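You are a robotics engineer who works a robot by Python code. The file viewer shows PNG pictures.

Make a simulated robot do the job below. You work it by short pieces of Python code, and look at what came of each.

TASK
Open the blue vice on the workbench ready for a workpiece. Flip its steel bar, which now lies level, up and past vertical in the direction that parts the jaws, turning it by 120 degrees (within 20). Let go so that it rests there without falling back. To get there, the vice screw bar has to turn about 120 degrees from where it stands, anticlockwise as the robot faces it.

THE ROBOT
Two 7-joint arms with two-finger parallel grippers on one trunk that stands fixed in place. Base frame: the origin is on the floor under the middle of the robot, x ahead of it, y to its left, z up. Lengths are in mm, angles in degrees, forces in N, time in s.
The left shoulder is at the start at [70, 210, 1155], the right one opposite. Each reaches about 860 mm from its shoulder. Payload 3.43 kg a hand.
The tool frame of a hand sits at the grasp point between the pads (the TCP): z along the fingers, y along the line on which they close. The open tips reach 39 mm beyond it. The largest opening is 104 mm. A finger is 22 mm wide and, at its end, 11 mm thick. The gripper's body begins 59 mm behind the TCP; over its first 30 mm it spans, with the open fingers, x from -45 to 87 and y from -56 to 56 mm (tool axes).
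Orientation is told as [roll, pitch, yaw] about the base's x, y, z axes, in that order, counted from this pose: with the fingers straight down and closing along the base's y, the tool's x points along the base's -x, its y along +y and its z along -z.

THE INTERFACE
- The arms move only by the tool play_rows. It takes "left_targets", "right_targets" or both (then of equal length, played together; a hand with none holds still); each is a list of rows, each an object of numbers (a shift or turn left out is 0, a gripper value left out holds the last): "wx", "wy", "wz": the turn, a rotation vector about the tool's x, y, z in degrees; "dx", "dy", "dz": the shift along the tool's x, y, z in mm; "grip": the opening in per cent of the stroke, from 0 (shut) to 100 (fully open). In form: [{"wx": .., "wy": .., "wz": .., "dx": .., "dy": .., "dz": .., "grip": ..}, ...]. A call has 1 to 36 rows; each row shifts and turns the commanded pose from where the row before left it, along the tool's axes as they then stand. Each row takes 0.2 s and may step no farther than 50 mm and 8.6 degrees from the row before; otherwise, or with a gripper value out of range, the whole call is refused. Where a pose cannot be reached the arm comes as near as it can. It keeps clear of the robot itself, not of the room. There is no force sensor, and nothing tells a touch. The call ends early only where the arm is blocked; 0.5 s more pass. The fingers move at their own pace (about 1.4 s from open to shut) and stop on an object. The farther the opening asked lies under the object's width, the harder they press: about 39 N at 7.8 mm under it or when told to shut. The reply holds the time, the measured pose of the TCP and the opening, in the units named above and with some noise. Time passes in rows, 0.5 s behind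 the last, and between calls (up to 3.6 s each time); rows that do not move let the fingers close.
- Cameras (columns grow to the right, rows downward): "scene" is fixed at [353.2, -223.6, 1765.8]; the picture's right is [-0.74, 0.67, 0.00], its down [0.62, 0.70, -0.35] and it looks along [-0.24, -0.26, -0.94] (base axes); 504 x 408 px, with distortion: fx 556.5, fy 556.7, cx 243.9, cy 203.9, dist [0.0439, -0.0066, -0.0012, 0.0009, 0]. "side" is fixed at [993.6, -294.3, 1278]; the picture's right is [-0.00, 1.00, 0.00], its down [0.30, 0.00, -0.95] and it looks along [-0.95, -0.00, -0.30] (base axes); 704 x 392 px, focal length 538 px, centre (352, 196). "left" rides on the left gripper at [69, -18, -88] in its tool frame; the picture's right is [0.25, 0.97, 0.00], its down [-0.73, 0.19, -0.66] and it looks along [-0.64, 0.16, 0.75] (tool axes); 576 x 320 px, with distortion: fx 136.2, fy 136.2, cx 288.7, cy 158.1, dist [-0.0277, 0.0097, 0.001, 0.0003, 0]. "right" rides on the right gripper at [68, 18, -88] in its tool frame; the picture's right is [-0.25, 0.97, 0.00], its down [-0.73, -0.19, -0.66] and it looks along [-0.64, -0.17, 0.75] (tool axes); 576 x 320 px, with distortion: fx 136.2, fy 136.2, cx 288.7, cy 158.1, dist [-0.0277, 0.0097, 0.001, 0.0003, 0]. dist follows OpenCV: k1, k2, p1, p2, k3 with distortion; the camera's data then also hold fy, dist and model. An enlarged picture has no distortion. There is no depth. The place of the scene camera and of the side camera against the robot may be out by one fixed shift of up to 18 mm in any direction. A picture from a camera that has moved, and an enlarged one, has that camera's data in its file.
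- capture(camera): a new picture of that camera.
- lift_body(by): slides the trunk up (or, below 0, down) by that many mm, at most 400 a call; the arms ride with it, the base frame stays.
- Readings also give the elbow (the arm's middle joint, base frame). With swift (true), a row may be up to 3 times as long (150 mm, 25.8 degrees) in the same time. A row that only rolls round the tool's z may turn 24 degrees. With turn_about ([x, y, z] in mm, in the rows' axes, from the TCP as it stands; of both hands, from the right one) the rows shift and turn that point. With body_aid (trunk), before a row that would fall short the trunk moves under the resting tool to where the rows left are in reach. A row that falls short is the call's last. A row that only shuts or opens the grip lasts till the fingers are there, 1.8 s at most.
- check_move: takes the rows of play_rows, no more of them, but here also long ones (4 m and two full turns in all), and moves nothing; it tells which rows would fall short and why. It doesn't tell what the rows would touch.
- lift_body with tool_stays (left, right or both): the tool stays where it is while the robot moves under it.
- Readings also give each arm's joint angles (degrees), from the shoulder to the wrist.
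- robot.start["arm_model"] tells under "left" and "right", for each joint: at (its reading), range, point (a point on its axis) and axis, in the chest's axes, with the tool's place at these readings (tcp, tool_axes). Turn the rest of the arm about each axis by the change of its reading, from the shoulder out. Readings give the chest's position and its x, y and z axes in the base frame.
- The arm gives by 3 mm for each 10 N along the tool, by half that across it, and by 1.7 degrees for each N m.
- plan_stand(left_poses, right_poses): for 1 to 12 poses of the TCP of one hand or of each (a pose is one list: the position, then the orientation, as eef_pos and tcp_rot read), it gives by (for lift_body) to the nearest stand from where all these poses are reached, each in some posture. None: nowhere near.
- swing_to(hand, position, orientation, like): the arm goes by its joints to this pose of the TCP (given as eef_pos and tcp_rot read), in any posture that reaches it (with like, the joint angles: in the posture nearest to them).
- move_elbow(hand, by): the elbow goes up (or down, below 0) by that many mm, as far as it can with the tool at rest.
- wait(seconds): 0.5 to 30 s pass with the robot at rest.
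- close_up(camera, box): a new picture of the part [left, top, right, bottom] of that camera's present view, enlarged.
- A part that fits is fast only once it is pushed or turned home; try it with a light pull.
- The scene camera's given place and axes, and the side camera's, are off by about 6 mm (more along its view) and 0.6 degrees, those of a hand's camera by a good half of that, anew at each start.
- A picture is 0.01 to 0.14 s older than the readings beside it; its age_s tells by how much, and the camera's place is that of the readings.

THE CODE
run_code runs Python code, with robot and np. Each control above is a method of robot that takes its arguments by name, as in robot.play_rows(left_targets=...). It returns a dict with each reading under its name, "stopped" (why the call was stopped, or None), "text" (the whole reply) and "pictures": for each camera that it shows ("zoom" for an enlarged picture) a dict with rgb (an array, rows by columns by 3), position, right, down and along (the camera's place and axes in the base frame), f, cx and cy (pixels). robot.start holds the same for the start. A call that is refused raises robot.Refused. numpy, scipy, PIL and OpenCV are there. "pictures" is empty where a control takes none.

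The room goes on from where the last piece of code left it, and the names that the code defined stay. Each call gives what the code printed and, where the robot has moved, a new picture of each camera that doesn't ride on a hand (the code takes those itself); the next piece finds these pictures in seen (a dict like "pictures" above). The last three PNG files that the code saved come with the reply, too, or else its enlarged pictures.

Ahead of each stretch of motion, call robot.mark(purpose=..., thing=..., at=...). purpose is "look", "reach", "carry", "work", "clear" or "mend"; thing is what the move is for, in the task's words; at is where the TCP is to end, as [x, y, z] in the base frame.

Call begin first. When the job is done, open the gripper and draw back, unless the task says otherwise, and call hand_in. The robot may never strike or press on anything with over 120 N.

Request:
begin()

```text
The code runs in /workdir/runs/start0.
time: 0.0
left_eef_pos: [306.7, -38.6, 1108.7]
left_tcp_rot: [0.2, 0.0, 0.0]
left_opening: 103.9
left_joint angles: [135.0, 4.3, -86.9, 120.3, -68.6, 40.7, -144.6]
left_elbow: [320.6, 203.7, 1410.2]
right_eef_pos: [372.4, -493.6, 1149.6]
right_tcp_rot: [0.0, 0.1, 0.0]
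right_opening: 103.8
right_joint angles: [-6.1, 137.7, 4.2, 96.8, -77.8, 46.2, 106.6]
right_elbow: [128.6, -446.1, 1414.9]
trunk travel left (down, up): [-650.0, 290.0]
chest position: [3.6, -2.5, 1154.9]
chest axes: [[1.0, 0.0, -0.0028], [0.0, 1.0, 0.002], [0.0028, -0.002, 1.0]]
at 0 s; pictures: scene, side
```

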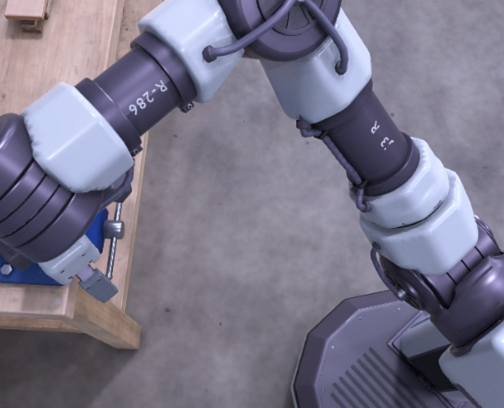

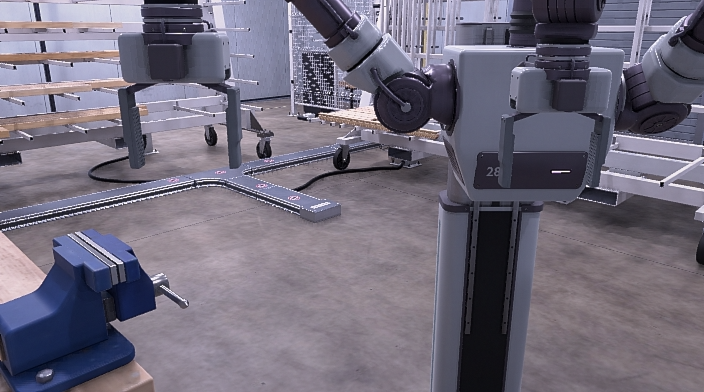

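```python
import numpy as np, json
from PIL import Image
print(robot.start.keys())
for k,v in robot.start.items():
    if k not in('pictures','text'): print(k,v)
for k,v in robot.start['pictures'].items(): print(k,{a:b for a,b in v.items() if a!='rgb'})
r=robot.capture(camera='right'); pr=r['pictures']['right']
print({a:b for a,b in pr.items() if a!='rgb'})
Image.fromarray(pr['rgb']).resize((1152,640),Image.LANCZOS).save('r.png')
z=robot.close_up(camera='side',box=[0,200,240,392]); zs=z['pictures']['zoom']; Image.fromarray(zs['rgb']).save('zs.png');print({a:b for a,b in zs.items() if a!='rgb'},zs['rgb'].shape)
z=robot.close_up(camera='scene',box=[20,170,180,330]); zc=z['pictures']['zoom']; Image.fromarray(zc['rgb']).save('zc.png');print({a:b for a,b in zc.items() if a!='rgb'},zc['rgb'].shape)
```

```text
dict_keys(['stopped', 'text', 'time', 'left_eef_pos', 'left_tcp_rot', 'left_opening', 'left_joint angles', 'left_elbow', 'right_eef_pos', 'right_tcp_rot', 'right_opening', 'right_joint angles', 'right_elbow', 'trunk travel left (down, up)', 'chest position', 'chest axes', 'pictures', 'arm_model'])
stopped None
time 0.0
left_eef_pos [306.7, -38.6, 1108.7]
left_tcp_rot [0.2, 0.0, 0.0]
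left_opening 103.9
left_joint angles [135.0, 4.3, -86.9, 120.3, -68.6, 40.7, -144.6]
left_elbow [320.6, 203.7, 1410.2]
right_eef_pos [372.4, -493.6, 1149.6]
right_tcp_rot [0.0, 0.1, 0.0]
right_opening 103.8
right_joint angles [-6.1, 137.7, 4.2, 96.8, -77.8, 46.2, 106.6]
right_elbow [128.6, -446.1, 1414.9]
trunk travel left (down, up) [-650.0, 290.0]
chest position [3.6, -2.5, 1154.9]
chest axes [[1.0, 0.0, -0.0028], [0.0, 1.0, 0.002], [0.0028, -0.002, 1.0]]
arm_model {'left': {'at': [134.95, 4.34, -86.9, 120.32, -68.57, 40.74, -144.63], 'range': [[-66.0, 170.0], [-23.0, 147.0], [-147.0, 147.0], [2.0, 144.0], [-84.0, 84.0], [-115.0, 115.0], [-172.0, 172.0]], 'point': [[66.8, 141.1, 0.1], [66.8, 211.8, 0.0], [141.8, 220.0, 75.3], [317.2, 209.0, 253.7], [259.4, -4.6, 212.0], [300.0, -33.4, 154.9], [300.3, -33.5, 99.9]], 'axis': [[0.0, -1.0, 0.002], [-0.7085, 0.0014, 0.7057], [-0.7037, -0.077, -0.7063], [0.7103, -0.0553, -0.7017], [-0.615, 0.4361, -0.6569], [0.5782, 0.8159, 0.0003], [-0.0048, 0.003, 1.0]], 'slides': [False, False, False, False, False, False, False], 'tcp': [301.0, -34.0, -44.6], 'tool_axes': [[-1.0, -0.0009, -0.0048], [-0.0009, 1.0, -0.003], [0.0048, -0.003, -1.0]]}, 'right': {'at': [-6.1, 137.69, 4.19, 96.78, -77.83, 46.22, 106.59], 'range': [[-66.0, 170.0], [-23.0, 147.0], [-147.0, 147.0], [2.0, 144.0], [-84.0, 84.0], [-115.0, 115.0], [-172.0, 172.0]], 'point': [[66.8, -136.5, 0.7], [66.8, -207.2, 0.8], [75.0, -278.8, 79.3], [124.2, -444.1, 260.9], [349.0, -434.5, 251.3], [364.9, -487.1, 199.2], [365.2, -487.3, 144.2]], 'axis': [[0.0, -1.0, 0.002], [-0.9946, 0.0002, 0.1036], [0.0766, -0.6717, 0.7368], [-0.003, 0.7388, 0.6739], [0.1938, -0.6607, 0.7252], [0.9583, 0.2856, 0.0041], [0.0052, -0.0034, -1.0]], 'slides': [False, False, False, False, False, False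, False], 'tcp': [366.0, -487.8, -0.3], 'tool_axes': [[-1.0, -0.0002, -0.0052], [-0.0001, 1.0, -0.0034], [0.0052, -0.0034, -1.0]]}}
scene {'position': array([ 353.2, -223.6, 1765.8]), 'right': array([-0.7446,  0.6675,  0.    ]), 'down': array([ 0.6242,  0.6964, -0.3541]), 'along': array([-0.2364, -0.2637, -0.9352]), 'f': 556.5, 'cx': 243.9, 'cy': 203.9, 'fy': 556.7, 'dist': array([ 0.0439, -0.0066, -0.0012,  0.0009,  0.    ]), 'model': 'radial', 'age_s': 0.027}
right {'position': array([ 304.2, -474.4, 1237.9]), 'right': array([ 0.2531,  0.9674, -0.    ]), 'down': array([ 0.7309, -0.1912,  0.6551]), 'along': array([ 0.6338, -0.1658, -0.7555]), 'f': 136.2, 'cx': 288.7, 'cy': 158.1, 'fy': 136.2, 'dist': array([-0.0277,  0.0097,  0.001 ,  0.0003,  0.    ]), 'model': 'radial', 'age_s': 0.032}
left {'position': array([ 238.5,  -54.3, 1196.7]), 'right': array([-2.535e-01,  9.673e-01,  6.000e-04]), 'down': array([0.7289, 0.1907, 0.6575]), 'along': array([ 0.6359,  0.1672, -0.7534]), 'f': 136.2, 'cx': 288.7, 'cy': 158.1, 'fy': 136.2, 'dist': array([-0.0277,  0.0097,  0.001 ,  0.0003,  0.    ]), 'model': 'radial', 'age_s': 0.04}
side {'position': array([ 993.6, -294.3, 1278. ]), 'right': array([-0.0017,  1.    ,  0.    ]), 'down': array([ 3.000e-01,  5.000e-04, -9.539e-01]), 'along': array([-0.9539, -0.0016, -0.3   ]), 'f': 538.5, 'cx': 352.0, 'cy': 196.0, 'age_s': 0.054}
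{'position': array([ 304.2, -474.4, 1237.9]), 'right': array([ 0.2531,  0.9674, -0.    ]), 'down': array([ 0.7309, -0.1912,  0.6551]), 'along': array([ 0.6338, -0.1658, -0.7555]), 'f': 136.2, 'cx': 288.7, 'cy': 158.1, 'fy': 136.2, 'dist': array([-0.0277,  0.0097,  0.001 ,  0.0003,  0.    ]), 'model': 'radial', 'age_s': 0.032}
{'position': array([ 993.6, -294.3, 1278. ]), 'right': array([-0.0017,  1.    ,  0.    ]), 'down': array([ 3.000e-01,  5.000e-04, -9.539e-01]), 'along': array([-0.9539, -0.0016, -0.3   ]), 'f': 1099.4, 'cx': 718.7, 'cy': -8.2, 'age_s': 0.054} (392, 704, 3)
{'position': array([ 353.2, -223.6, 1765.8]), 'right': array([-0.7446,  0.6675,  0.    ]), 'down': array([ 0.6242,  0.6964, -0.3541]), 'along': array([-0.2364, -0.2637, -0.9352]), 'f': 1423.4, 'cx': 618.1, 'cy': 86.4, 'age_s': 0.027} (408, 504, 3)
at 0 s; pictures: r.png, zs.png, zc.png
```

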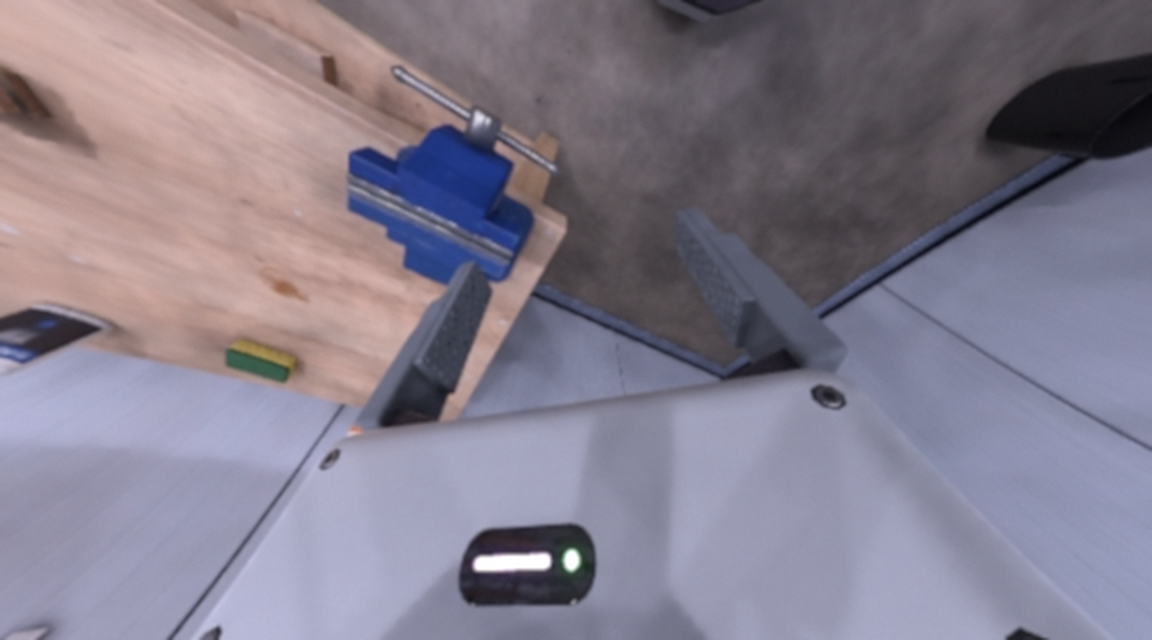

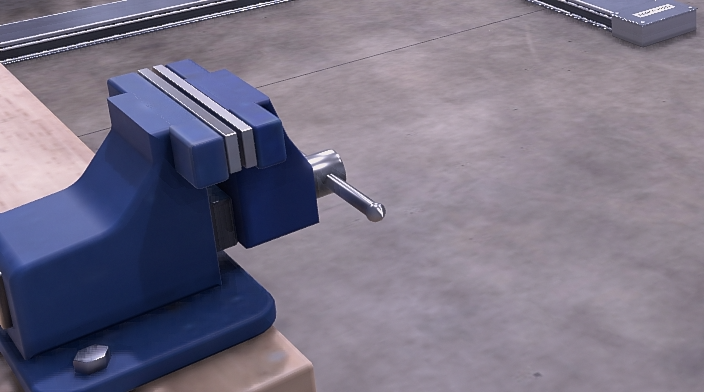

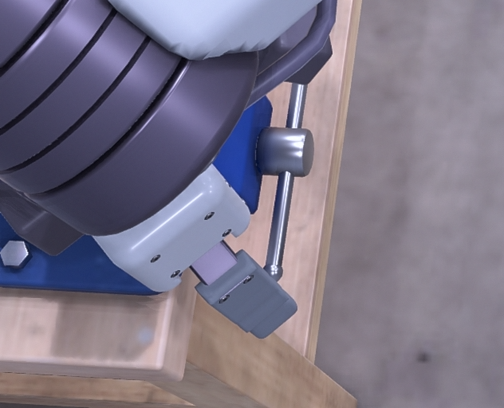

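```python
def zoom(cam,box,name,scale=2):
    z=robot.close_up(camera=cam,box=box)['pictures']['zoom']
    im=Image.fromarray(z['rgb']); im=im.resize((im.width*scale,im.height*scale),Image.LANCZOS); im.save(name)
    print(name,{a:b for a,b in z.items() if a!='rgb'},z['rgb'].shape)
    return z
Z1=zoom('right',[180,20,306,90],'z1.png')
Z2=zoom('side',[110,255,220,320],'z2.png')
Z3=zoom('scene',[70,190,160,295],'z3.png')
```

```text
z1.png {'position': array([ 304.2, -474.4, 1237.9]), 'right': array([ 0.2531,  0.9674, -0.    ]), 'down': array([ 0.7309, -0.1912,  0.6551]), 'along': array([ 0.6338, -0.1658, -0.7555]), 'f': 600.1, 'cx': 494.0, 'cy': 622.3, 'age_s': 0.032} (320, 576, 3)
z2.png {'position': array([ 993.6, -294.3, 1278. ]), 'right': array([-0.0017,  1.    ,  0.    ]), 'down': array([ 3.000e-01,  5.000e-04, -9.539e-01]), 'along': array([-0.9539, -0.0016, -0.3   ]), 'f': 3247.6, 'cx': 1479.8, 'cy': -355.8, 'age_s': 0.054} (392, 704, 3)
z3.png {'position': array([ 353.2, -223.6, 1765.8]), 'right': array([-0.7446,  0.6675,  0.    ]), 'down': array([ 0.6242,  0.6964, -0.3541]), 'along': array([-0.2364, -0.2637, -0.9352]), 'f': 2167.4, 'cx': 752.5, 'cy': 54.0, 'age_s': 0.027} (408, 504, 3)
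at 0 s; pictures: z1.png, z2.png, z3.png
```

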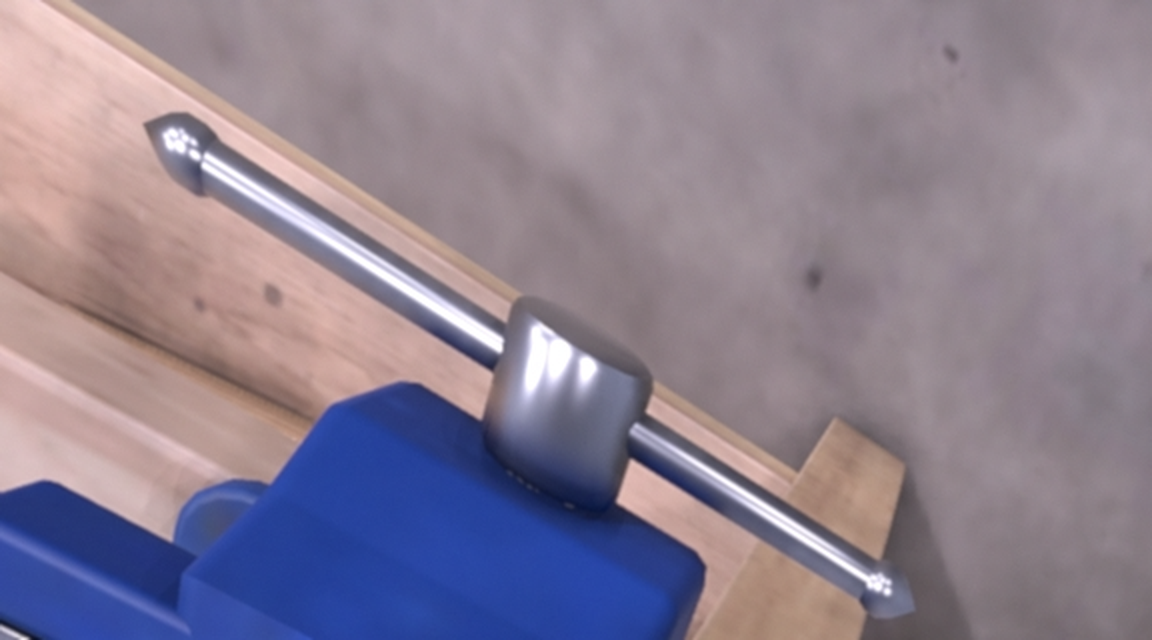

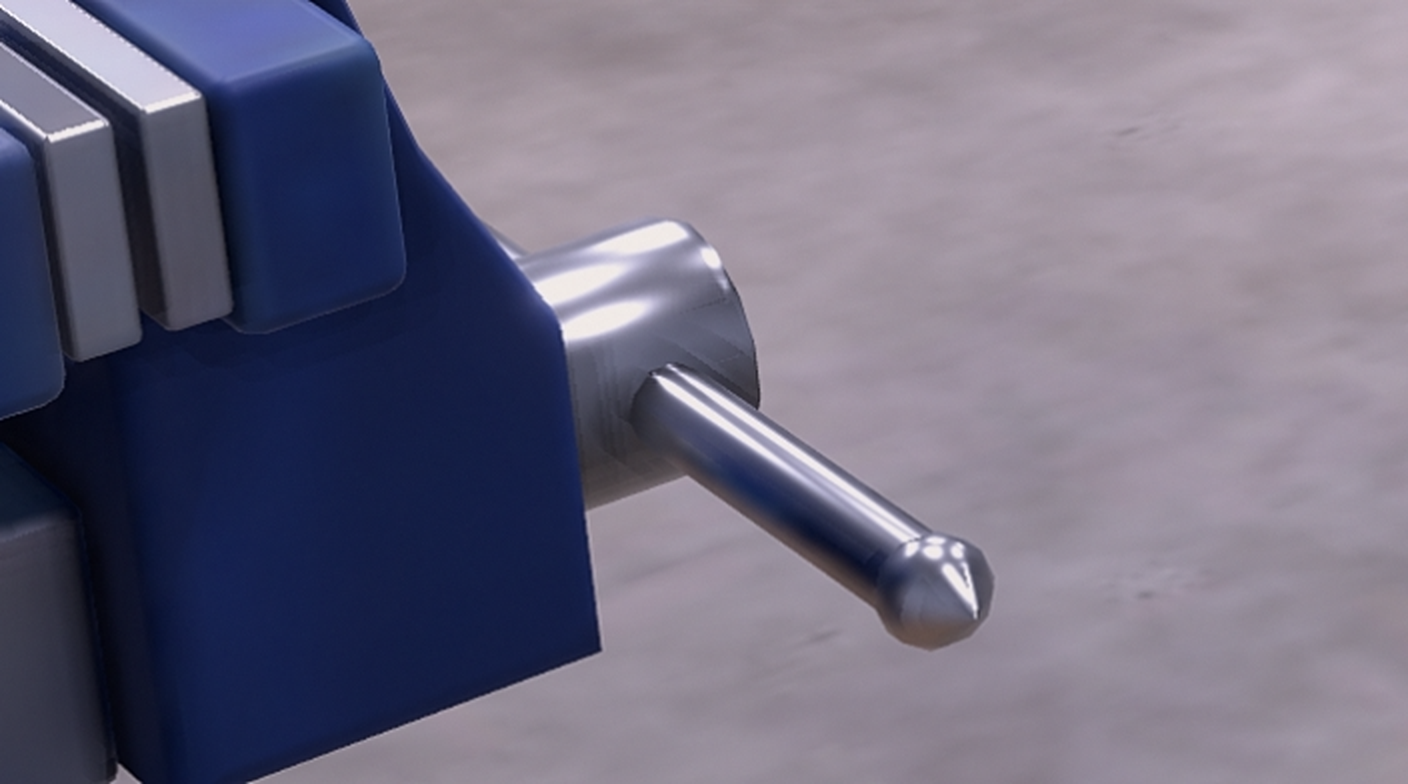

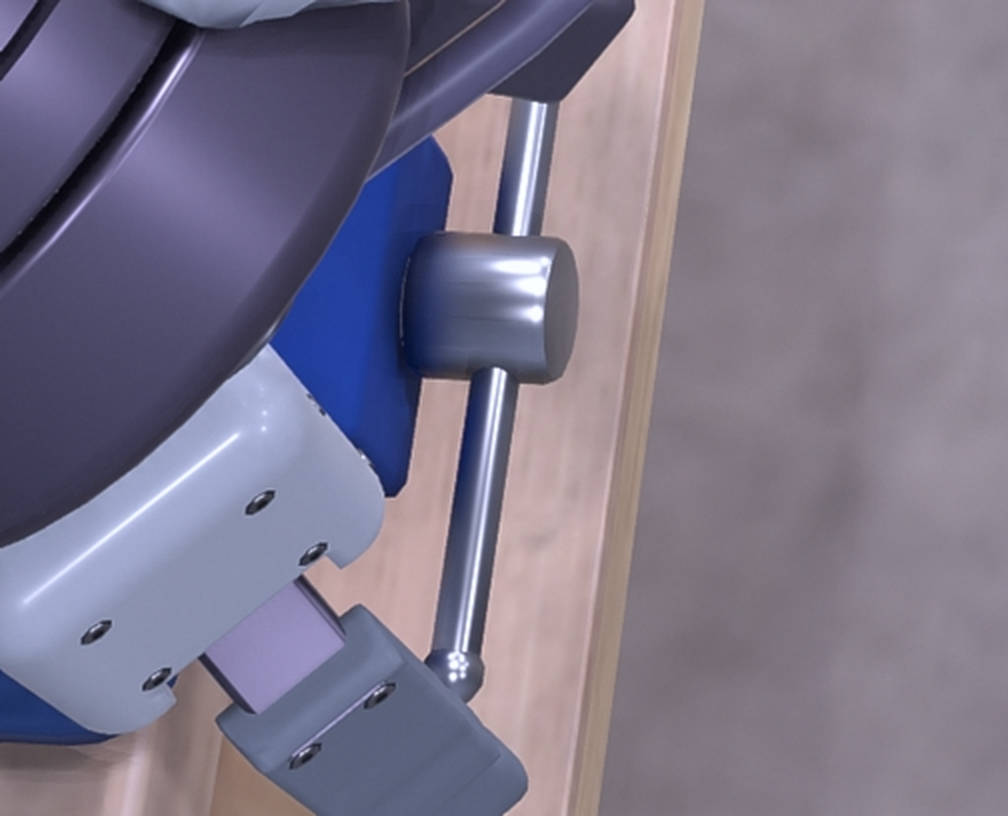

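```python
def ray(Z,u,v,s=2):
    u=(u+0.5)/s-0.5; v=(v+0.5)/s-0.5
    d=Z['along']+Z['right']*(u-Z['cx'])/Z['f']+Z['down']*(v-Z['cy'])/Z['f']
    return np.array(Z['position'],float),d/np.linalg.norm(d)
def tri(rs):
    A=np.zeros((3,3));b=np.zeros(3)
    for p,d in rs:
        M=np.eye(3)-np.outer(d,d);A+=M;b+=M@p
    x=np.linalg.solve(A,b)
    return x,[round(float(np.linalg.norm(np.cross(x-p,d))),1) for p,d in rs]
def atz(r,z): p,d=r; return p+d*(z-p[2])/d[2]
np.set_printoptions(precision=1,suppress=True)
k=[ray(Z1,886,590),ray(Z2,934,592),ray(Z3,455,675)]
print('knobA',tri(k),tri(k[:2]),tri(k[1:]),tri(k[::2]))
k=[ray(Z1,634,437),ray(Z2,662,412),ray(Z3,494,375)]
print('entry A',tri(k),tri(k[:2]),tri(k[1:]),tri(k[::2]))
for z in (940,960,980,1000,1020):
    print(z,atz(ray(Z1,886,590),z),atz(ray(Z1,183,152),z),atz(ray(Z1,566,391),z), atz(ray(Z3,455,675),z),atz(ray(Z3,508,305),z),atz(ray(Z3,536,100),z))
Z4=zoom('right',[130,0,330,160],'z4.png')
Z5=zoom('scene',[0,120,200,360],'z5.png')
r=robot.capture(camera='left'); pl=r['pictures']['left']
Image.fromarray(pl['rgb']).resize((1152,640),Image.LANCZOS).save('l.png')
```

```text
knobA (array([ 368.7, -512. ,  932. ]), [6.2, 2.7, 7.4]) (array([ 363.2, -514.8,  931.1]), [0.7, 0.7]) (array([ 375.2, -508.7,  937.2]), [2.6, 2.6]) (array([ 374. , -521.8,  885.2]), [2.8, 2.8])
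entry A (array([ 326.7, -555.3,  932.7]), [5.6, 2.3, 6.4]) (array([ 321.6, -558.1,  931.2]), [1.0, 1.0]) (array([ 332.6, -552.5,  936.4]), [2.4, 2.4]) (array([ 327.8, -577.9,  861. ]), [3.0, 3.0])
940 [ 361.3 -513.   940. ] [ 259.8 -615.6  940. ] [ 310.2 -564.7  940. ] [ 374.8 -505.   940. ] [ 321.3 -558.5  940. ] [ 290.4 -589.8  940. ]
960 [ 357.4 -510.4  960. ] [ 262.7 -606.1  960. ] [ 309.8 -558.6  960. ] [ 374.2 -498.2  960. ] [ 322.1 -550.4  960. ] [ 291.9 -580.9  960. ]
980 [ 353.6 -507.8  980. ] [ 265.7 -596.6  980. ] [ 309.4 -552.6  980. ] [ 373.7 -491.4  980. ] [ 322.8 -542.2  980. ] [ 293.4 -572.   980. ]
1000 [ 349.8 -505.2 1000. ] [ 268.7 -587.2 1000. ] [ 309.  -546.5 1000. ] [ 373.2 -484.6 1000. ] [ 323.6 -534.1 1000. ] [ 294.9 -563.2 1000. ]
1020 [ 345.9 -502.6 1020. ] [ 271.7 -577.7 1020. ] [ 308.6 -540.4 1020. ] [ 372.7 -477.7 1020. ] [ 324.4 -526.  1020. ] [ 296.5 -554.3 1020. ]
z4.png {'position': array([ 304.2, -474.4, 1237.9]), 'right': array([ 0.3,  1. , -0. ]), 'down': array([ 0.7, -0.2,  0.7]), 'along': array([ 0.6, -0.2, -0.8]), 'f': 266.2, 'cx': 405.1, 'cy': 316.3, 'age_s': 0.032} (320, 576, 3)
z5.png {'position': array([ 353.2, -223.6, 1765.8]), 'right': array([-0.7,  0.7,  0. ]), 'down': array([ 0.6,  0.7, -0.4]), 'along': array([-0.2, -0.3, -0.9]), 'f': 948.9, 'cx': 443.3, 'cy': 142.7, 'age_s': 0.027} (408, 504, 3)
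at 0 s; pictures: z4.png, z5.png, l.png
```

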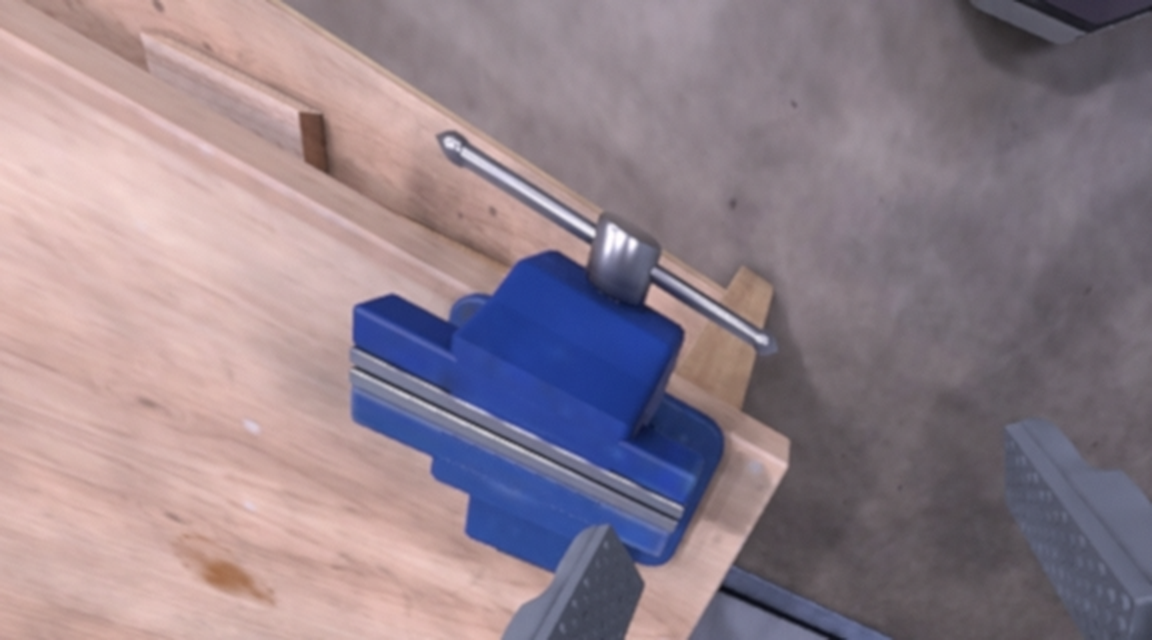

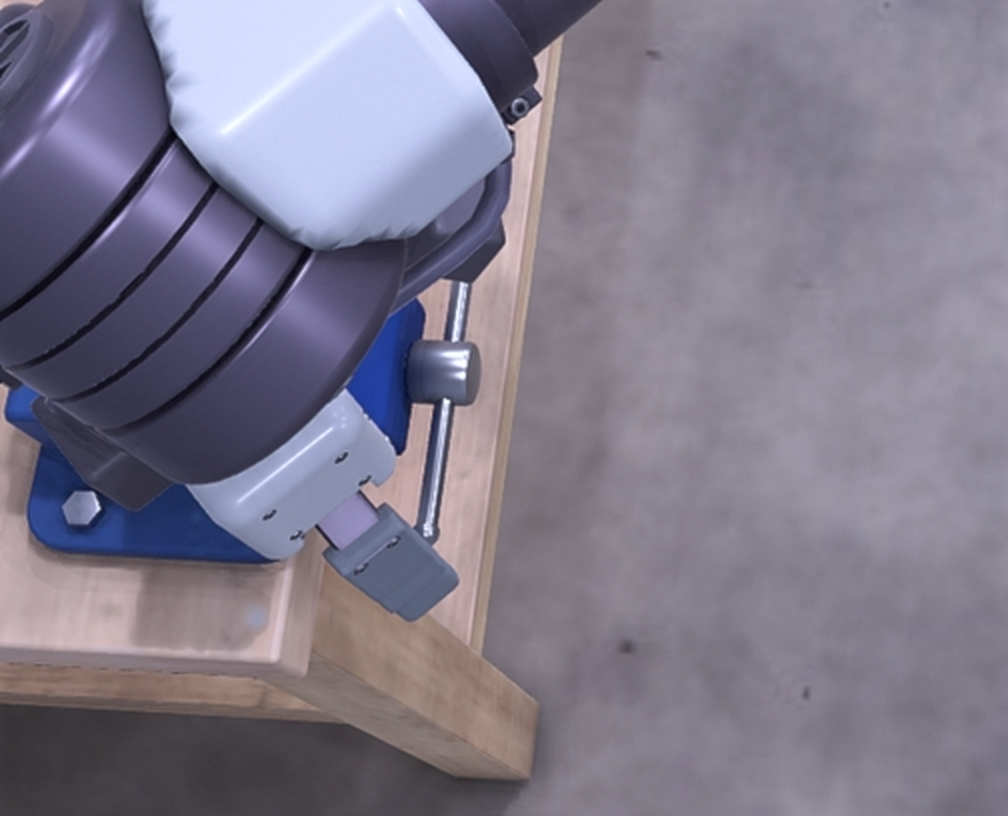

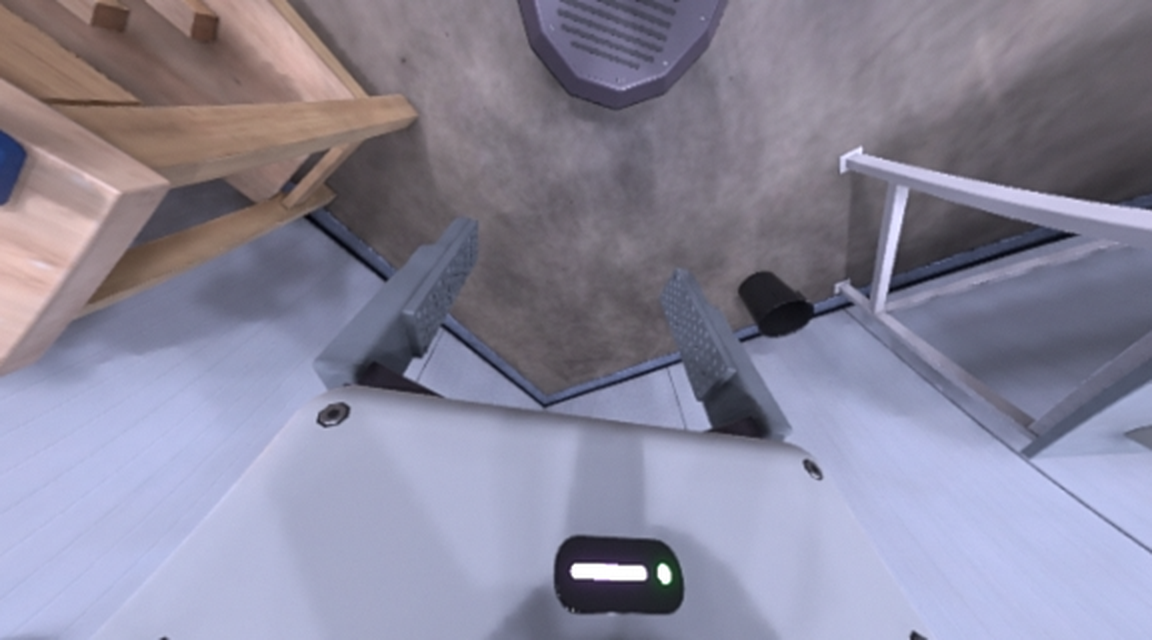

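```python
from scipy.spatial.transform import Rotation as Rot, Slerp
np.set_printoptions(precision=2,suppress=True)
R0=np.diag([-1.,1,-1])
def rpy2R(a): return Rot.from_euler('xyz',a,degrees=True).as_matrix()@R0
def R2rpy(R): return Rot.from_matrix(R@R0.T).as_euler('xyz',degrees=True)
A=atz(ray(Z1,886,590),932);B=atz(ray(Z1,183,152),932)
H=(A+B)/2; rr=(B-A)/np.linalg.norm(B-A); up=np.array([0,0,1.]); n=np.cross(up,rr)
print(A,B,H,rr,n,np.linalg.norm(B-A))
def loc(p): return np.array([(p-H)@rr,(p-H)@n,(p-H)@up])
# vice features: front-face upper corner on side A
for nm,a,b in [('face top corner A',(704,572),(563,322))]:
    x,e=tri([ray(Z1,*a),ray(Z2,*b)]);print(nm,loc(x),e)
print('face top corner B',loc(atz(ray(Z1,412,382),x[2])))
print('hub at 932: ',[loc(atz(ray(Z1,*p),932)) for p in [(515,300),(652,378),(484,432),(612,510),(500,346),(634,437)]])
def pose(th,rad=50,back=25):
    t=np.radians(th); x=rr*np.cos(t)+up*np.sin(t); R=np.c_[x,np.cross(n,x),n]
    return H+rad*x-back*n,R
ps=[pose(0,back=90)]+[pose(t) for t in (0,30,60,90,120)]+[pose(120,back=120)]
print(robot.plan_stand(right_poses=[list(map(float,np.r_[p,R2rpy(R)])) for p,R in ps])['text'])
def rows_from(P,R,poses,grips=None):
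    rows=[]
    for i,(p,Q) in enumerate(poses):
        d=R.T@(p-P); w=Rot.from_matrix(R.T@Q).as_rotvec(degrees=True)
        row=dict(dx=d[0],dy=d[1],dz=d[2],wx=w[0],wy=w[1],wz=w[2])
        row={k:round(float(v),3) for k,v in row.items()}
        if grips is not None and grips[i] is not None: row['grip']=float(grips[i])
        rows.append(row);P,R=p,Q
    return rows
P0=np.array(robot.start['right_eef_pos']);Rs=rpy2R(robot.start['right_tcp_rot'])
c=robot.check_move(right_targets=rows_from(P0,Rs,[ps[0],ps[1]]+[pose(t) for t in range(10,121,10)]+[ps[-1]]))
print(c)
```

```text
[ 362.8  -513.99  932.  ] [ 258.56 -619.4   932.  ] [ 310.68 -566.69  932.  ] [-0.7  -0.71  0.  ] [ 0.71 -0.7   0.  ] 148.24897188469603
face top corner A [-35.53  16.22  22.66] [5.8, 5.8]
face top corner B [22.05  8.34 22.66]
hub at 932:  [array([13.87, -9.47,  0.  ]), array([-14.25, -11.03,   0.  ]), array([13.48, 15.78,  0.  ]), array([-14.7 ,  16.05,   0.  ]), array([14.48, -0.58,  0.  ]), array([-14.42,   0.69,   0.  ])]
solution.py:74: UserWarning: Gimbal lock detected. Setting third angle to zero since it is not possible to uniquely determine all angles.
by: 100.0
{'stopped': None, 'text': 'right hand would fall short: row 1, 2, 3, 4, 5, 6, 7, 8, 9, 10, 11, 12, 13, 14, 15 (row 1: joint 2, 4 at its end (1 is at the shoulder); short by 161.0 mm and 57.0 degrees; the last pose is in reach with the trunk moved by 100.0 mm; with body_aid the robot looks for a place from which the rows are in reach)', 'right hand would fall short': 'row 1, 2, 3, 4, 5, 6, 7, 8, 9, 10, 11, 12, 13, 14, 15 (row 1: joint 2, 4 at its end (1 is at the shoulder); short by 161.0 mm and 57.0 degrees; the last pose is in reach with the trunk moved by 100.0 mm; with body_aid the robot looks for a place from which the rows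 are in reach)', 'pictures': {}}
at 0 s; pictures: scene, side
```

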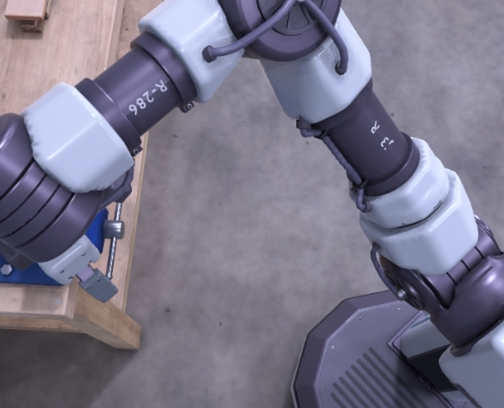

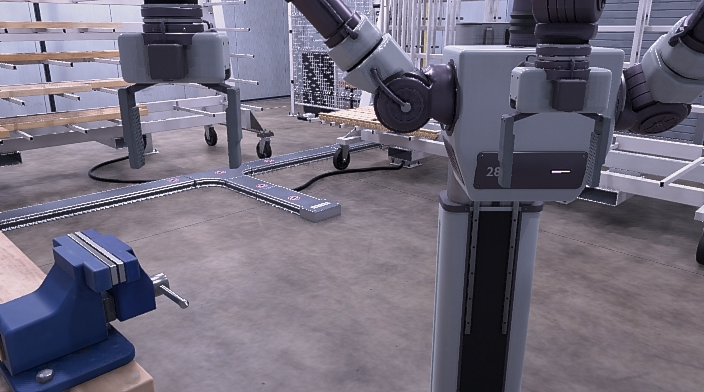

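```python
from scipy.optimize import least_squares
import warnings; warnings.filterwarnings('ignore')
M=robot.start['arm_model']['right']
q0=np.array(M['at']);rng=np.array(M['range']);pts=np.array(M['point']);axs=np.array(M['axis']);axs/=np.linalg.norm(axs,axis=1)[:,None]
Cp=np.array(robot.start['chest position']);Ca=np.array(robot.start['chest axes']).T
def fk(q,lift=0):
    R=np.eye(3);t=np.zeros(3);J=[]
    for i in range(7):
        J.append(R@pts[i]+t)
        Ri=Rot.from_rotvec(axs[i]*np.radians(q[i]-q0[i])).as_matrix()
        t=R@(pts[i]-Ri@pts[i])+t;R=R@Ri
    o=Cp+[0,0,lift]
    return Ca@(R@np.array(M['tcp'])+t)+o,Ca@R@np.array(M['tool_axes']).T,np.array(J)@Ca.T+o
print(fk(q0))
def ik(p,Q,lift,qs,w=0.02):
    def f(q):
        a,b,_=fk(q,lift)
        return np.r_[a-p,3*Rot.from_matrix(b.T@Q).as_rotvec(degrees=True),w*(q-qs)]
    s=least_squares(f,np.clip(qs,rng[:,0]+3.1,rng[:,1]-3.1),bounds=(rng[:,0]+3,rng[:,1]-3),max_nfev=60)
    return s.x,np.linalg.norm(s.fun[:6])
for lift in (100,150,200,250,280):
    q=q0.copy();Pst=P0+[0,0,lift]
    p1,Q1=pose(0,back=90); sl=Slerp([0,1],Rot.from_matrix([Rs,Q1]))
    me=0
    for s in np.linspace(0,1,13)[1:]:
        q,e=ik(Pst+(p1-Pst)*s,sl(s).as_matrix(),lift,q);me=max(me,e)
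    print(lift,'pre',q,round(e,1),round(me,1),fk(q,lift)[2][3])
    for th,bk in [(0,25),(40,25),(80,25),(120,25),(120,110)]:
        q,e=ik(*pose(th,back=bk),lift,q);print('   ',th,q,round(e,1))
```

```text
(array([ 369.6, -490.3, 1152.6]), array([[-1., -0.,  0.],
       [-0.,  1., -0.],
       [-0., -0., -1.]]), array([[  70.4 , -139.  , 1155.14],
       [  70.4 , -209.7 , 1155.1 ],
       [  78.82, -281.46, 1233.43],
       [ 128.53, -447.12, 1414.56],
       [ 353.3 , -437.5 , 1404.35],
       [ 369.06, -490.  , 1352.1 ],
       [ 369.2 , -490.09, 1297.1 ]]))
100 pre [ 102.09  144.   -144.    129.68   21.14  -22.84  -28.76] 90.2 90.2 [-195.14 -432.95 1173.37]
    0 [ 115.34  144.   -144.    121.15   17.41  -21.01  -31.99] 70.1
    40 [ 115.09  144.   -144.    126.07   21.35  -24.72  -74.98] 59.9
    80 [ 118.14  144.   -144.    130.66   19.97  -30.1  -117.61] 60.2
    120 [ 122.86  144.   -144.    132.64   13.38  -34.81 -157.14] 71.0
    120 [ 105.55  144.   -144.    141.     19.09  -31.05 -154.01] 95.3
150 pre [  63.86   72.73 -144.    120.68  -48.23 -112.    116.75] 69.6 69.6 [ 169.69 -543.56 1229.25]
    0 [  63.81   68.56 -144.    108.73  -53.56 -112.    125.43] 42.5
    40 [  72.72   74.69 -144.    117.35  -59.2  -112.     81.23] 45.4
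    80 [  78.61   76.21 -144.    122.93  -58.3  -112.     33.83] 44.0
    120 [  78.34   71.93 -144.    123.02  -50.92 -112.    -12.66] 42.3
    120 [ -32.66   65.57   -5.29  141.    -81.   -112.    -30.85] 71.1
200 pre [  52.37   61.71 -144.    107.19  -37.43 -112.    118.65] 61.2 92.0 [ 201.35 -513.96 1223.39]
    0 [  52.37   58.91 -144.     95.57  -43.86 -112.    127.02] 31.1
    40 [  60.66   64.53 -144.    105.28  -48.69 -112.     83.77] 39.1
    80 [  66.76   66.21 -144.    111.7   -48.25 -112.     36.98] 41.1
    120 [  67.43   62.71 -144.    111.95  -42.34 -112.     -9.47] 39.2
    120 [  66.78   66.6  -144.    126.18  -36.9  -112.    -17.86] 77.0
250 pre [-34.28  30.72 -24.01  78.39  78.1    1.57 -33.9 ] 0.0 120.5 [ -82.28 -380.58 1132.04]
    0 [-28.49  34.23 -21.51  72.66  71.41  -1.19 -30.49] 0.0
    40 [-30.29  40.1  -27.09  82.55  77.28  -8.7  -74.78] 0.0
    80 [ -28.06   41.88  -31.24   89.05   81.    -12.57 -121.38] 0.0
    120 [ -23.69   38.99  -33.07   89.08   81.    -12.57 -165.92] 0.0
    120 [ -33.99   29.78  -27.83   95.39   81.      0.95 -169.  ] 10.8
280 pre [-30.71  25.67 -20.3   68.69  74.2    7.46 -30.33] 0.0 94.2 [ -71.01 -354.14 1141.48]
    0 [-24.47  29.04 -18.1   62.65  67.83   5.74 -27.71] 0.0
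    40 [-27.08  35.45 -25.53  73.65  74.06  -3.99 -71.25] 0.0
    80 [ -24.94   38.35  -32.12   80.21   79.13   -9.89 -116.73] 0.0
    120 [ -20.09   36.64  -36.48   79.56   81.    -11.47 -160.05] 0.0
    120 [ -30.84   26.86  -28.61   88.96   81.      0.61 -168.96] 0.0
at 0 s; pictures: none, as the robot has not moved
```

```python
import time
def rod(a,t):
    K=np.array([[0,-a[2],a[1]],[a[2],0,-a[0]],[-a[1],a[0],0]]);return np.eye(3)+np.sin(t)*K+(1-np.cos(t))*K@K
TA=np.array(M['tool_axes']).T;TC=np.array(M['tcp'])
def fkj(q,lift=0):
    R=np.eye(3);t=np.zeros(3);J=[];X=[]
    for i in range(7):
        J.append(R@pts[i]+t);X.append(R@axs[i])
        Ri=rod(axs[i],np.radians(q[i]-q0[i]))
        t=R@(pts[i]-Ri@pts[i])+t;R=R@Ri
    o=Cp+[0,0,lift]
    p=Ca@(R@TC+t)+o;J=np.array(J)@Ca.T+o;X=np.array(X)@Ca.T
    Jac=np.r_[(np.cross(X,p-J)*np.pi/180).T,3*X.T]
    return p,Ca@R@TA,J,Jac
mid=rng.mean(1);half=(rng[:,1]-rng[:,0])/2
def ik2(p,Q,lift,qs,it=40,cen=0.0,mg=2):
    q=qs.copy()
    for k in range(it):
        a,b,_,Jc=fkj(q,lift)
        e=np.r_[p-a,3*Rot.from_matrix(Q@b.T).as_rotvec(degrees=True)]
        if np.linalg.norm(e)<0.2 and (cen==0 or k>8): break
        free=np.ones(7,bool)
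        for _ in range(3):
            Jf=Jc*free
            Pi=Jf.T@np.linalg.inv(Jf@Jf.T+0.05*np.eye(6))
            g=-((q-mid)/half)**7*cen*free
            dq=Pi@e+(g-Pi@(Jf@g))
            bad=((q+dq<rng[:,0]+mg)&(q<=rng[:,0]+mg+1e-6))|((q+dq>rng[:,1]-mg)&(q>=rng[:,1]-mg-1e-6))
            if not (bad&free).any(): break
            free&=~bad
        m=np.abs(dq).max()
        if m>15:dq*=15/m
        q=np.clip(q+dq,rng[:,0]+mg,rng[:,1]-mg)
    return q,np.linalg.norm(e)
def margin(q): return np.minimum(q-rng[:,0],rng[:,1]-q).min()
rs=np.random.RandomState(0)
t0=time.time()
np.set_printoptions(precision=0,suppress=True,linewidth=150)
for lift in (-500,-400,-300,-200,-100,0,100,200,280):
    sol=[]
    for k in range(25):
        q,e=ik2(*pose(60),lift,mid+half*rs.uniform(-.9,.9,7),cen=20,it=60)
        if e<1 and not any(np.abs(q-s)[:6].max()<25 for s in sol): sol.append(q)
    print(lift)
    for s in sol: print('    ',s,round(margin(s)),fkj(s,lift)[2][3])
print(time.time()-t0)
```

```text
-500
     [ 46. 136.   8. 115. -73. -15.  -5.] 11 [ -95. -451.  858.]
     [159. -10.  63. 115.  74. -16.  28.] 10 [ 185. -176.  991.]
-400
     [163.  -5.  71. 134.  75. -25.   3.] 7 [ 167. -206. 1098.]
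     [ 56. 135.  -9. 134. -69. -25.   4.] 10 [-120. -463.  919.]
-300
-200
-100
0
     [   1.   -2.   91.  140.  -58.  -31. -112.] 4 [  77. -227.  799.]
     [ -45.   21.   38.  139.   25.  -33. -122.] 5 [-144. -352.  909.]
100
     [ -49.   33.   10.  124.   56.  -17. -121.] 17 [-133. -409. 1040.]
     [ -15.  -10.   69.  125.  -25.  -14. -132.] 13 [  -8. -177.  909.]
     [  10.  -12.  101.  124.  -60.  -17. -137.] 11 [ 126. -165.  906.]
200
     [ -17.  -10.   62.  106.  -17.    4. -140.] 13 [ -20. -174. 1012.]
     [ -40.   37.  -10.  102.   68.   -8. -109.] 16 [ -89. -421. 1116.]
     [ -36.    9.   26.  106.   25.    3. -124.] 30 [-110. -280. 1056.]
280
     [ -31.   18.    8.   85.   45.   11. -112.] 35 [ -79. -323. 1132.]
     [-29.  34. -20.  80.  70.  -2. -97.] 14 [ -51. -397. 1157.]
     [156. 139. 143.  76.  82. -12. -91.] 2 [ -22. -427. 1168.]
     [ -13.   -9.   64.   88.  -20.   17. -148.] 14 [   3. -184. 1086.]
     [ -25.    1.   38.   88.   10.   18. -131.] 24 [ -56. -233. 1103.]
10.101475477218628
at 0 s; pictures: none, as the robot has not moved
```

```python
def pose(th,rad=50,back=25,flip=-1):
    t=np.radians(th); x=rr*np.cos(t)+up*np.sin(t); R=np.c_[flip*x,np.cross(n,flip*x),n]
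    return H+rad*x-back*n,R
for lift in (120,160,200,240,280):
    q=np.array([-36,20,15,106,40,3,130.])
    print('lift',lift)
    out=[]
    for th,bk in [(0,95),(0,25),(30,25),(60,25),(90,25),(120,25),(120,105)]:
        q,e=ik2(*pose(th,back=bk),lift,q,cen=20,it=60);print('   ',th,bk,q,round(e,1),round(margin(q)),fkj(q,lift)[2][3]);out.append(q)
    if lift in(160,200,240):
        for s in np.linspace(0,1,11):
            p,R,J,_=fkj(q0+(out[0]-q0)*s,lift);print('      s',round(s,1),p,'tip loc',loc(p+39*R[:,2]),'z',np.round(R[:,2]*100),'elbow',J[3])
```

```text
lift 120
    0 95 [-51.  10.  20. 118.  36.   3. 119.] 0.1 15 [-181. -284. 1033.]
    0 25 [-41.  14.  28. 112.  27.  -2. 120.] 0.1 25 [-135. -306. 1000.]
    30 25 [-42.  13.  29. 117.  26.  -7.  89.] 0.1 24 [-138. -306. 1003.]
    60 25 [-40.  13.  29. 121.  26. -11.  55.] 0.1 23 [-132. -301.  996.]
    90 25 [-38.  11.  27. 124.  27. -14.  20.] 0.1 20 [-119. -292.  984.]
    120 25 [-34.  10.  23. 124.  29. -14. -14.] 0.0 20 [-104. -283.  973.]
    120 105 [-45.   1.  18. 131.  31.  -6. -18.] 0.1 13 [-158. -227. 1002.]
lift 160
    0 95 [-47.  10.  17. 109.  38.   8. 121.] 0.1 19 [-167. -282. 1059.]
    0 25 [-39.  14.  24. 103.  29.   4. 121.] 0.1 27 [-122. -305. 1031.]
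    30 25 [-41.  15.  24. 109.  31.  -1.  90.] 0.1 25 [-130. -313. 1039.]
    60 25 [-40.  15.  22. 114.  33.  -5.  57.] 0.1 26 [-128. -315. 1038.]
    90 25 [-38.  15.  19. 116.  35.  -7.  23.] 0.0 28 [-118. -312. 1030.]
    120 25 [-35.  15.  14. 116.  39.  -8. -10.] 0.0 28 [-103. -308. 1020.]
    120 105 [-45.   7.  10. 123.  41.  -0. -14.] 0.1 21 [-155. -258. 1043.]
      s 0.0 [ 370. -490. 1313.] tip loc [-96. -12. 342.] z [   0.   -0. -100.] elbow [ 129. -447. 1575.]
      s 0.1 [ 405. -479. 1233.] tip loc [-137.    2.  263.] z [  9.  21. -97.] elbow [ 137. -499. 1512.]
      s 0.2 [ 432. -454. 1165.] tip loc [-182.    1.  198.] z [ 20.  41. -89.] elbow [ 134. -537. 1441.]
      s 0.3 [ 451. -425. 1113.] tip loc [-226.   -6.  152.] z [ 34.  58. -74.] elbow [ 119. -559. 1365.]
      s 0.4 [ 465. -402. 1078.] tip loc [-258.  -10.  125.] z [ 51.  67. -54.] elbow [  92. -565. 1289.]
      s 0.5 [ 470. -395. 1056.] tip loc [-271.   -6.  111.] z [ 68.  65. -33.] elbow [  55. -553. 1219.]
      s 0.6 [ 464. -407. 1038.] tip loc [-259.    6.  101.] z [ 85.  52. -13.] elbow [  11. -524. 1158.]
      s 0.7 [ 440. -436. 1018.] tip loc [-217.   19.   86.] z [96. 27.  1.] elbow [ -38. -480. 1110.]
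      s 0.8 [ 391. -476.  993.] tip loc [-147.   22.   64.] z [100.  -5.   7.] elbow [ -86. -423. 1077.]
      s 0.9 [ 314. -514.  962.] tip loc [-54.   1.  33.] z [ 92. -40.   6.] elbow [-131. -356. 1060.]
      s 1.0 [ 208. -535.  932.] tip loc [ 50. -56.  -0.] z [ 71. -70.   0.] elbow [-167. -282. 1059.]
lift 200
    0 95 [-44.  10.  16. 100.  39.  14. 123.] 0.1 22 [-149. -278. 1083.]
    0 25 [-35.  13.  22.  94.  31.  10. 123.] 0.1 31 [-105. -301. 1059.]
    30 25 [-38.  16.  19. 100.  34.   5.  93.] 0.0 28 [-116. -315. 1070.]
    60 25 [-39.  17.  16. 105.  38.   1.  61.] 0.0 27 [-117. -324. 1074.]
    90 25 [-37.  18.  11. 108.  42.  -2.  27.] 0.0 29 [-108. -327. 1070.]
    120 25 [-34.  19.   7. 107.  46.  -3.  -5.] 0.0 32 [ -93. -326. 1060.]
    120 105 [-43.  11.   3. 114.  49.   4.  -9.] 0.1 23 [-143. -281. 1079.]
      s 0.0 [ 370. -490. 1353.] tip loc [-96. -12. 382.] z [   0.   -0. -100.] elbow [ 129. -447. 1615.]
      s 0.1 [ 407. -481. 1277.] tip loc [-137.    6.  307.] z [ 11.  21. -97.] elbow [ 135. -499. 1552.]
      s 0.2 [ 437. -461. 1212.] tip loc [-182.   10.  246.] z [ 23.  42. -88.] elbow [ 132. -538. 1481.]
      s 0.3 [ 459. -438. 1162.] tip loc [-222.   10.  202.] z [ 37.  58. -72.] elbow [ 117. -560. 1405.]
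      s 0.4 [ 474. -422. 1125.] tip loc [-251.   12.  173.] z [ 54.  66. -52.] elbow [  92. -564. 1328.]
      s 0.5 [ 480. -421. 1097.] tip loc [-260.   20.  153.] z [ 71.  63. -31.] elbow [  58. -552. 1257.]
      s 0.6 [ 472. -435. 1072.] tip loc [-244.   33.  135.] z [ 86.  49. -12.] elbow [  16. -523. 1194.]
      s 0.7 [ 444. -463. 1043.] tip loc [-201.   43.  112.] z [97. 24.  2.] elbow [ -29. -478. 1143.]
      s 0.8 [ 393. -497. 1009.] tip loc [-132.   39.   80.] z [99. -7.  8.] elbow [ -74. -421. 1107.]
      s 0.9 [ 313. -525.  970.] tip loc [-45.   9.  40.] z [ 91. -41.   7.] elbow [-116. -353. 1087.]
      s 1.0 [ 208. -535.  932.] tip loc [ 50. -56.  -0.] z [ 71. -70.   0.] elbow [-149. -278. 1083.]
lift 240
    0 95 [-39.   9.  15.  90.  39.  20. 125.] 0.1 27 [-128. -271. 1105.]
    0 25 [-31.  12.  22.  84.  31.  17. 124.] 0.0 35 [ -84. -295. 1085.]
    30 25 [-34.  15.  17.  91.  36.  11.  95.] 0.0 32 [ -97. -311. 1097.]
    60 25 [-35.  18.  12.  96.  42.   6.  64.] 0.0 31 [-100. -325. 1104.]
    90 25 [-34.  20.   6.  98.  47.   2.  32.] 0.0 32 [ -92. -332. 1102.]
    120 25 [-31.  20.   1.  97.  51.   2.   1.] 0.0 33 [ -77. -332. 1094.]
    120 105 [-39.  13.  -1. 104.  53.   8.  -4.] 0.0 27 [-126. -287. 1108.]
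      s 0.0 [ 370. -490. 1393.] tip loc [-96. -12. 422.] z [   0.   -0. -100.] elbow [ 129. -447. 1655.]
      s 0.1 [ 410. -484. 1322.] tip loc [-138.    9.  352.] z [ 12.  22. -97.] elbow [ 134. -500. 1592.]
      s 0.2 [ 442. -468. 1262.] tip loc [-182.   20.  296.] z [ 26.  43. -86.] elbow [ 130. -538. 1521.]
      s 0.3 [ 468. -453. 1214.] tip loc [-219.   27.  254.] z [ 41.  58. -70.] elbow [ 116. -560. 1444.]
      s 0.4 [ 485. -445. 1176.] tip loc [-243.   36.  224.] z [ 58.  65. -49.] elbow [  92. -564. 1367.]
      s 0.5 [ 490. -450. 1143.] tip loc [-246.   49.  200.] z [ 74.  61. -28.] elbow [  60. -551. 1293.]
      s 0.6 [ 480. -468. 1110.] tip loc [-226.   63.  174.] z [89. 45. -9.] elbow [  22. -521. 1228.]
      s 0.7 [ 449. -495. 1071.] tip loc [-180.   70.  141.] z [98. 20.  4.] elbow [ -19. -475. 1175.]
      s 0.8 [ 394. -523. 1026.] tip loc [-114.   58.   98.] z [ 99. -10.   9.] elbow [ -60. -417. 1136.]
      s 0.9 [ 312. -540.  978.] tip loc [-33.  19.  48.] z [ 90. -42.   7.] elbow [ -97. -347. 1112.]
      s 1.0 [ 208. -535.  932.] tip loc [ 50. -56.  -0.] z [ 71. -70.   0.] elbow [-128. -271. 1105.]
lift 280
    0 95 [-34.   8.  16.  78.  39.  27. 128.] 0.0 31 [-101. -265. 1127.]
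    0 25 [-26.  11.  22.  73.  30.  25. 125.] 0.0 34 [ -56. -289. 1111.]
    30 25 [-30.  14.  16.  80.  37.  18.  97.] 0.0 36 [ -74. -305. 1123.]
    60 25 [-31.  17.   9.  85.  44.  12.  68.] 0.0 35 [ -79. -320. 1131.]
    90 25 [-30.  19.   3.  88.  49.   8.  37.] 0.0 35 [ -72. -329. 1131.]
    120 25 [-27.  20.  -2.  86.  53.   6.   6.] 0.0 31 [ -56. -328. 1124.]
    120 105 [-35.  12.  -3.  93.  56.  13.   2.] 0.0 28 [-106. -285. 1135.]
at 0 s; pictures: none, as the robot has not moved
```

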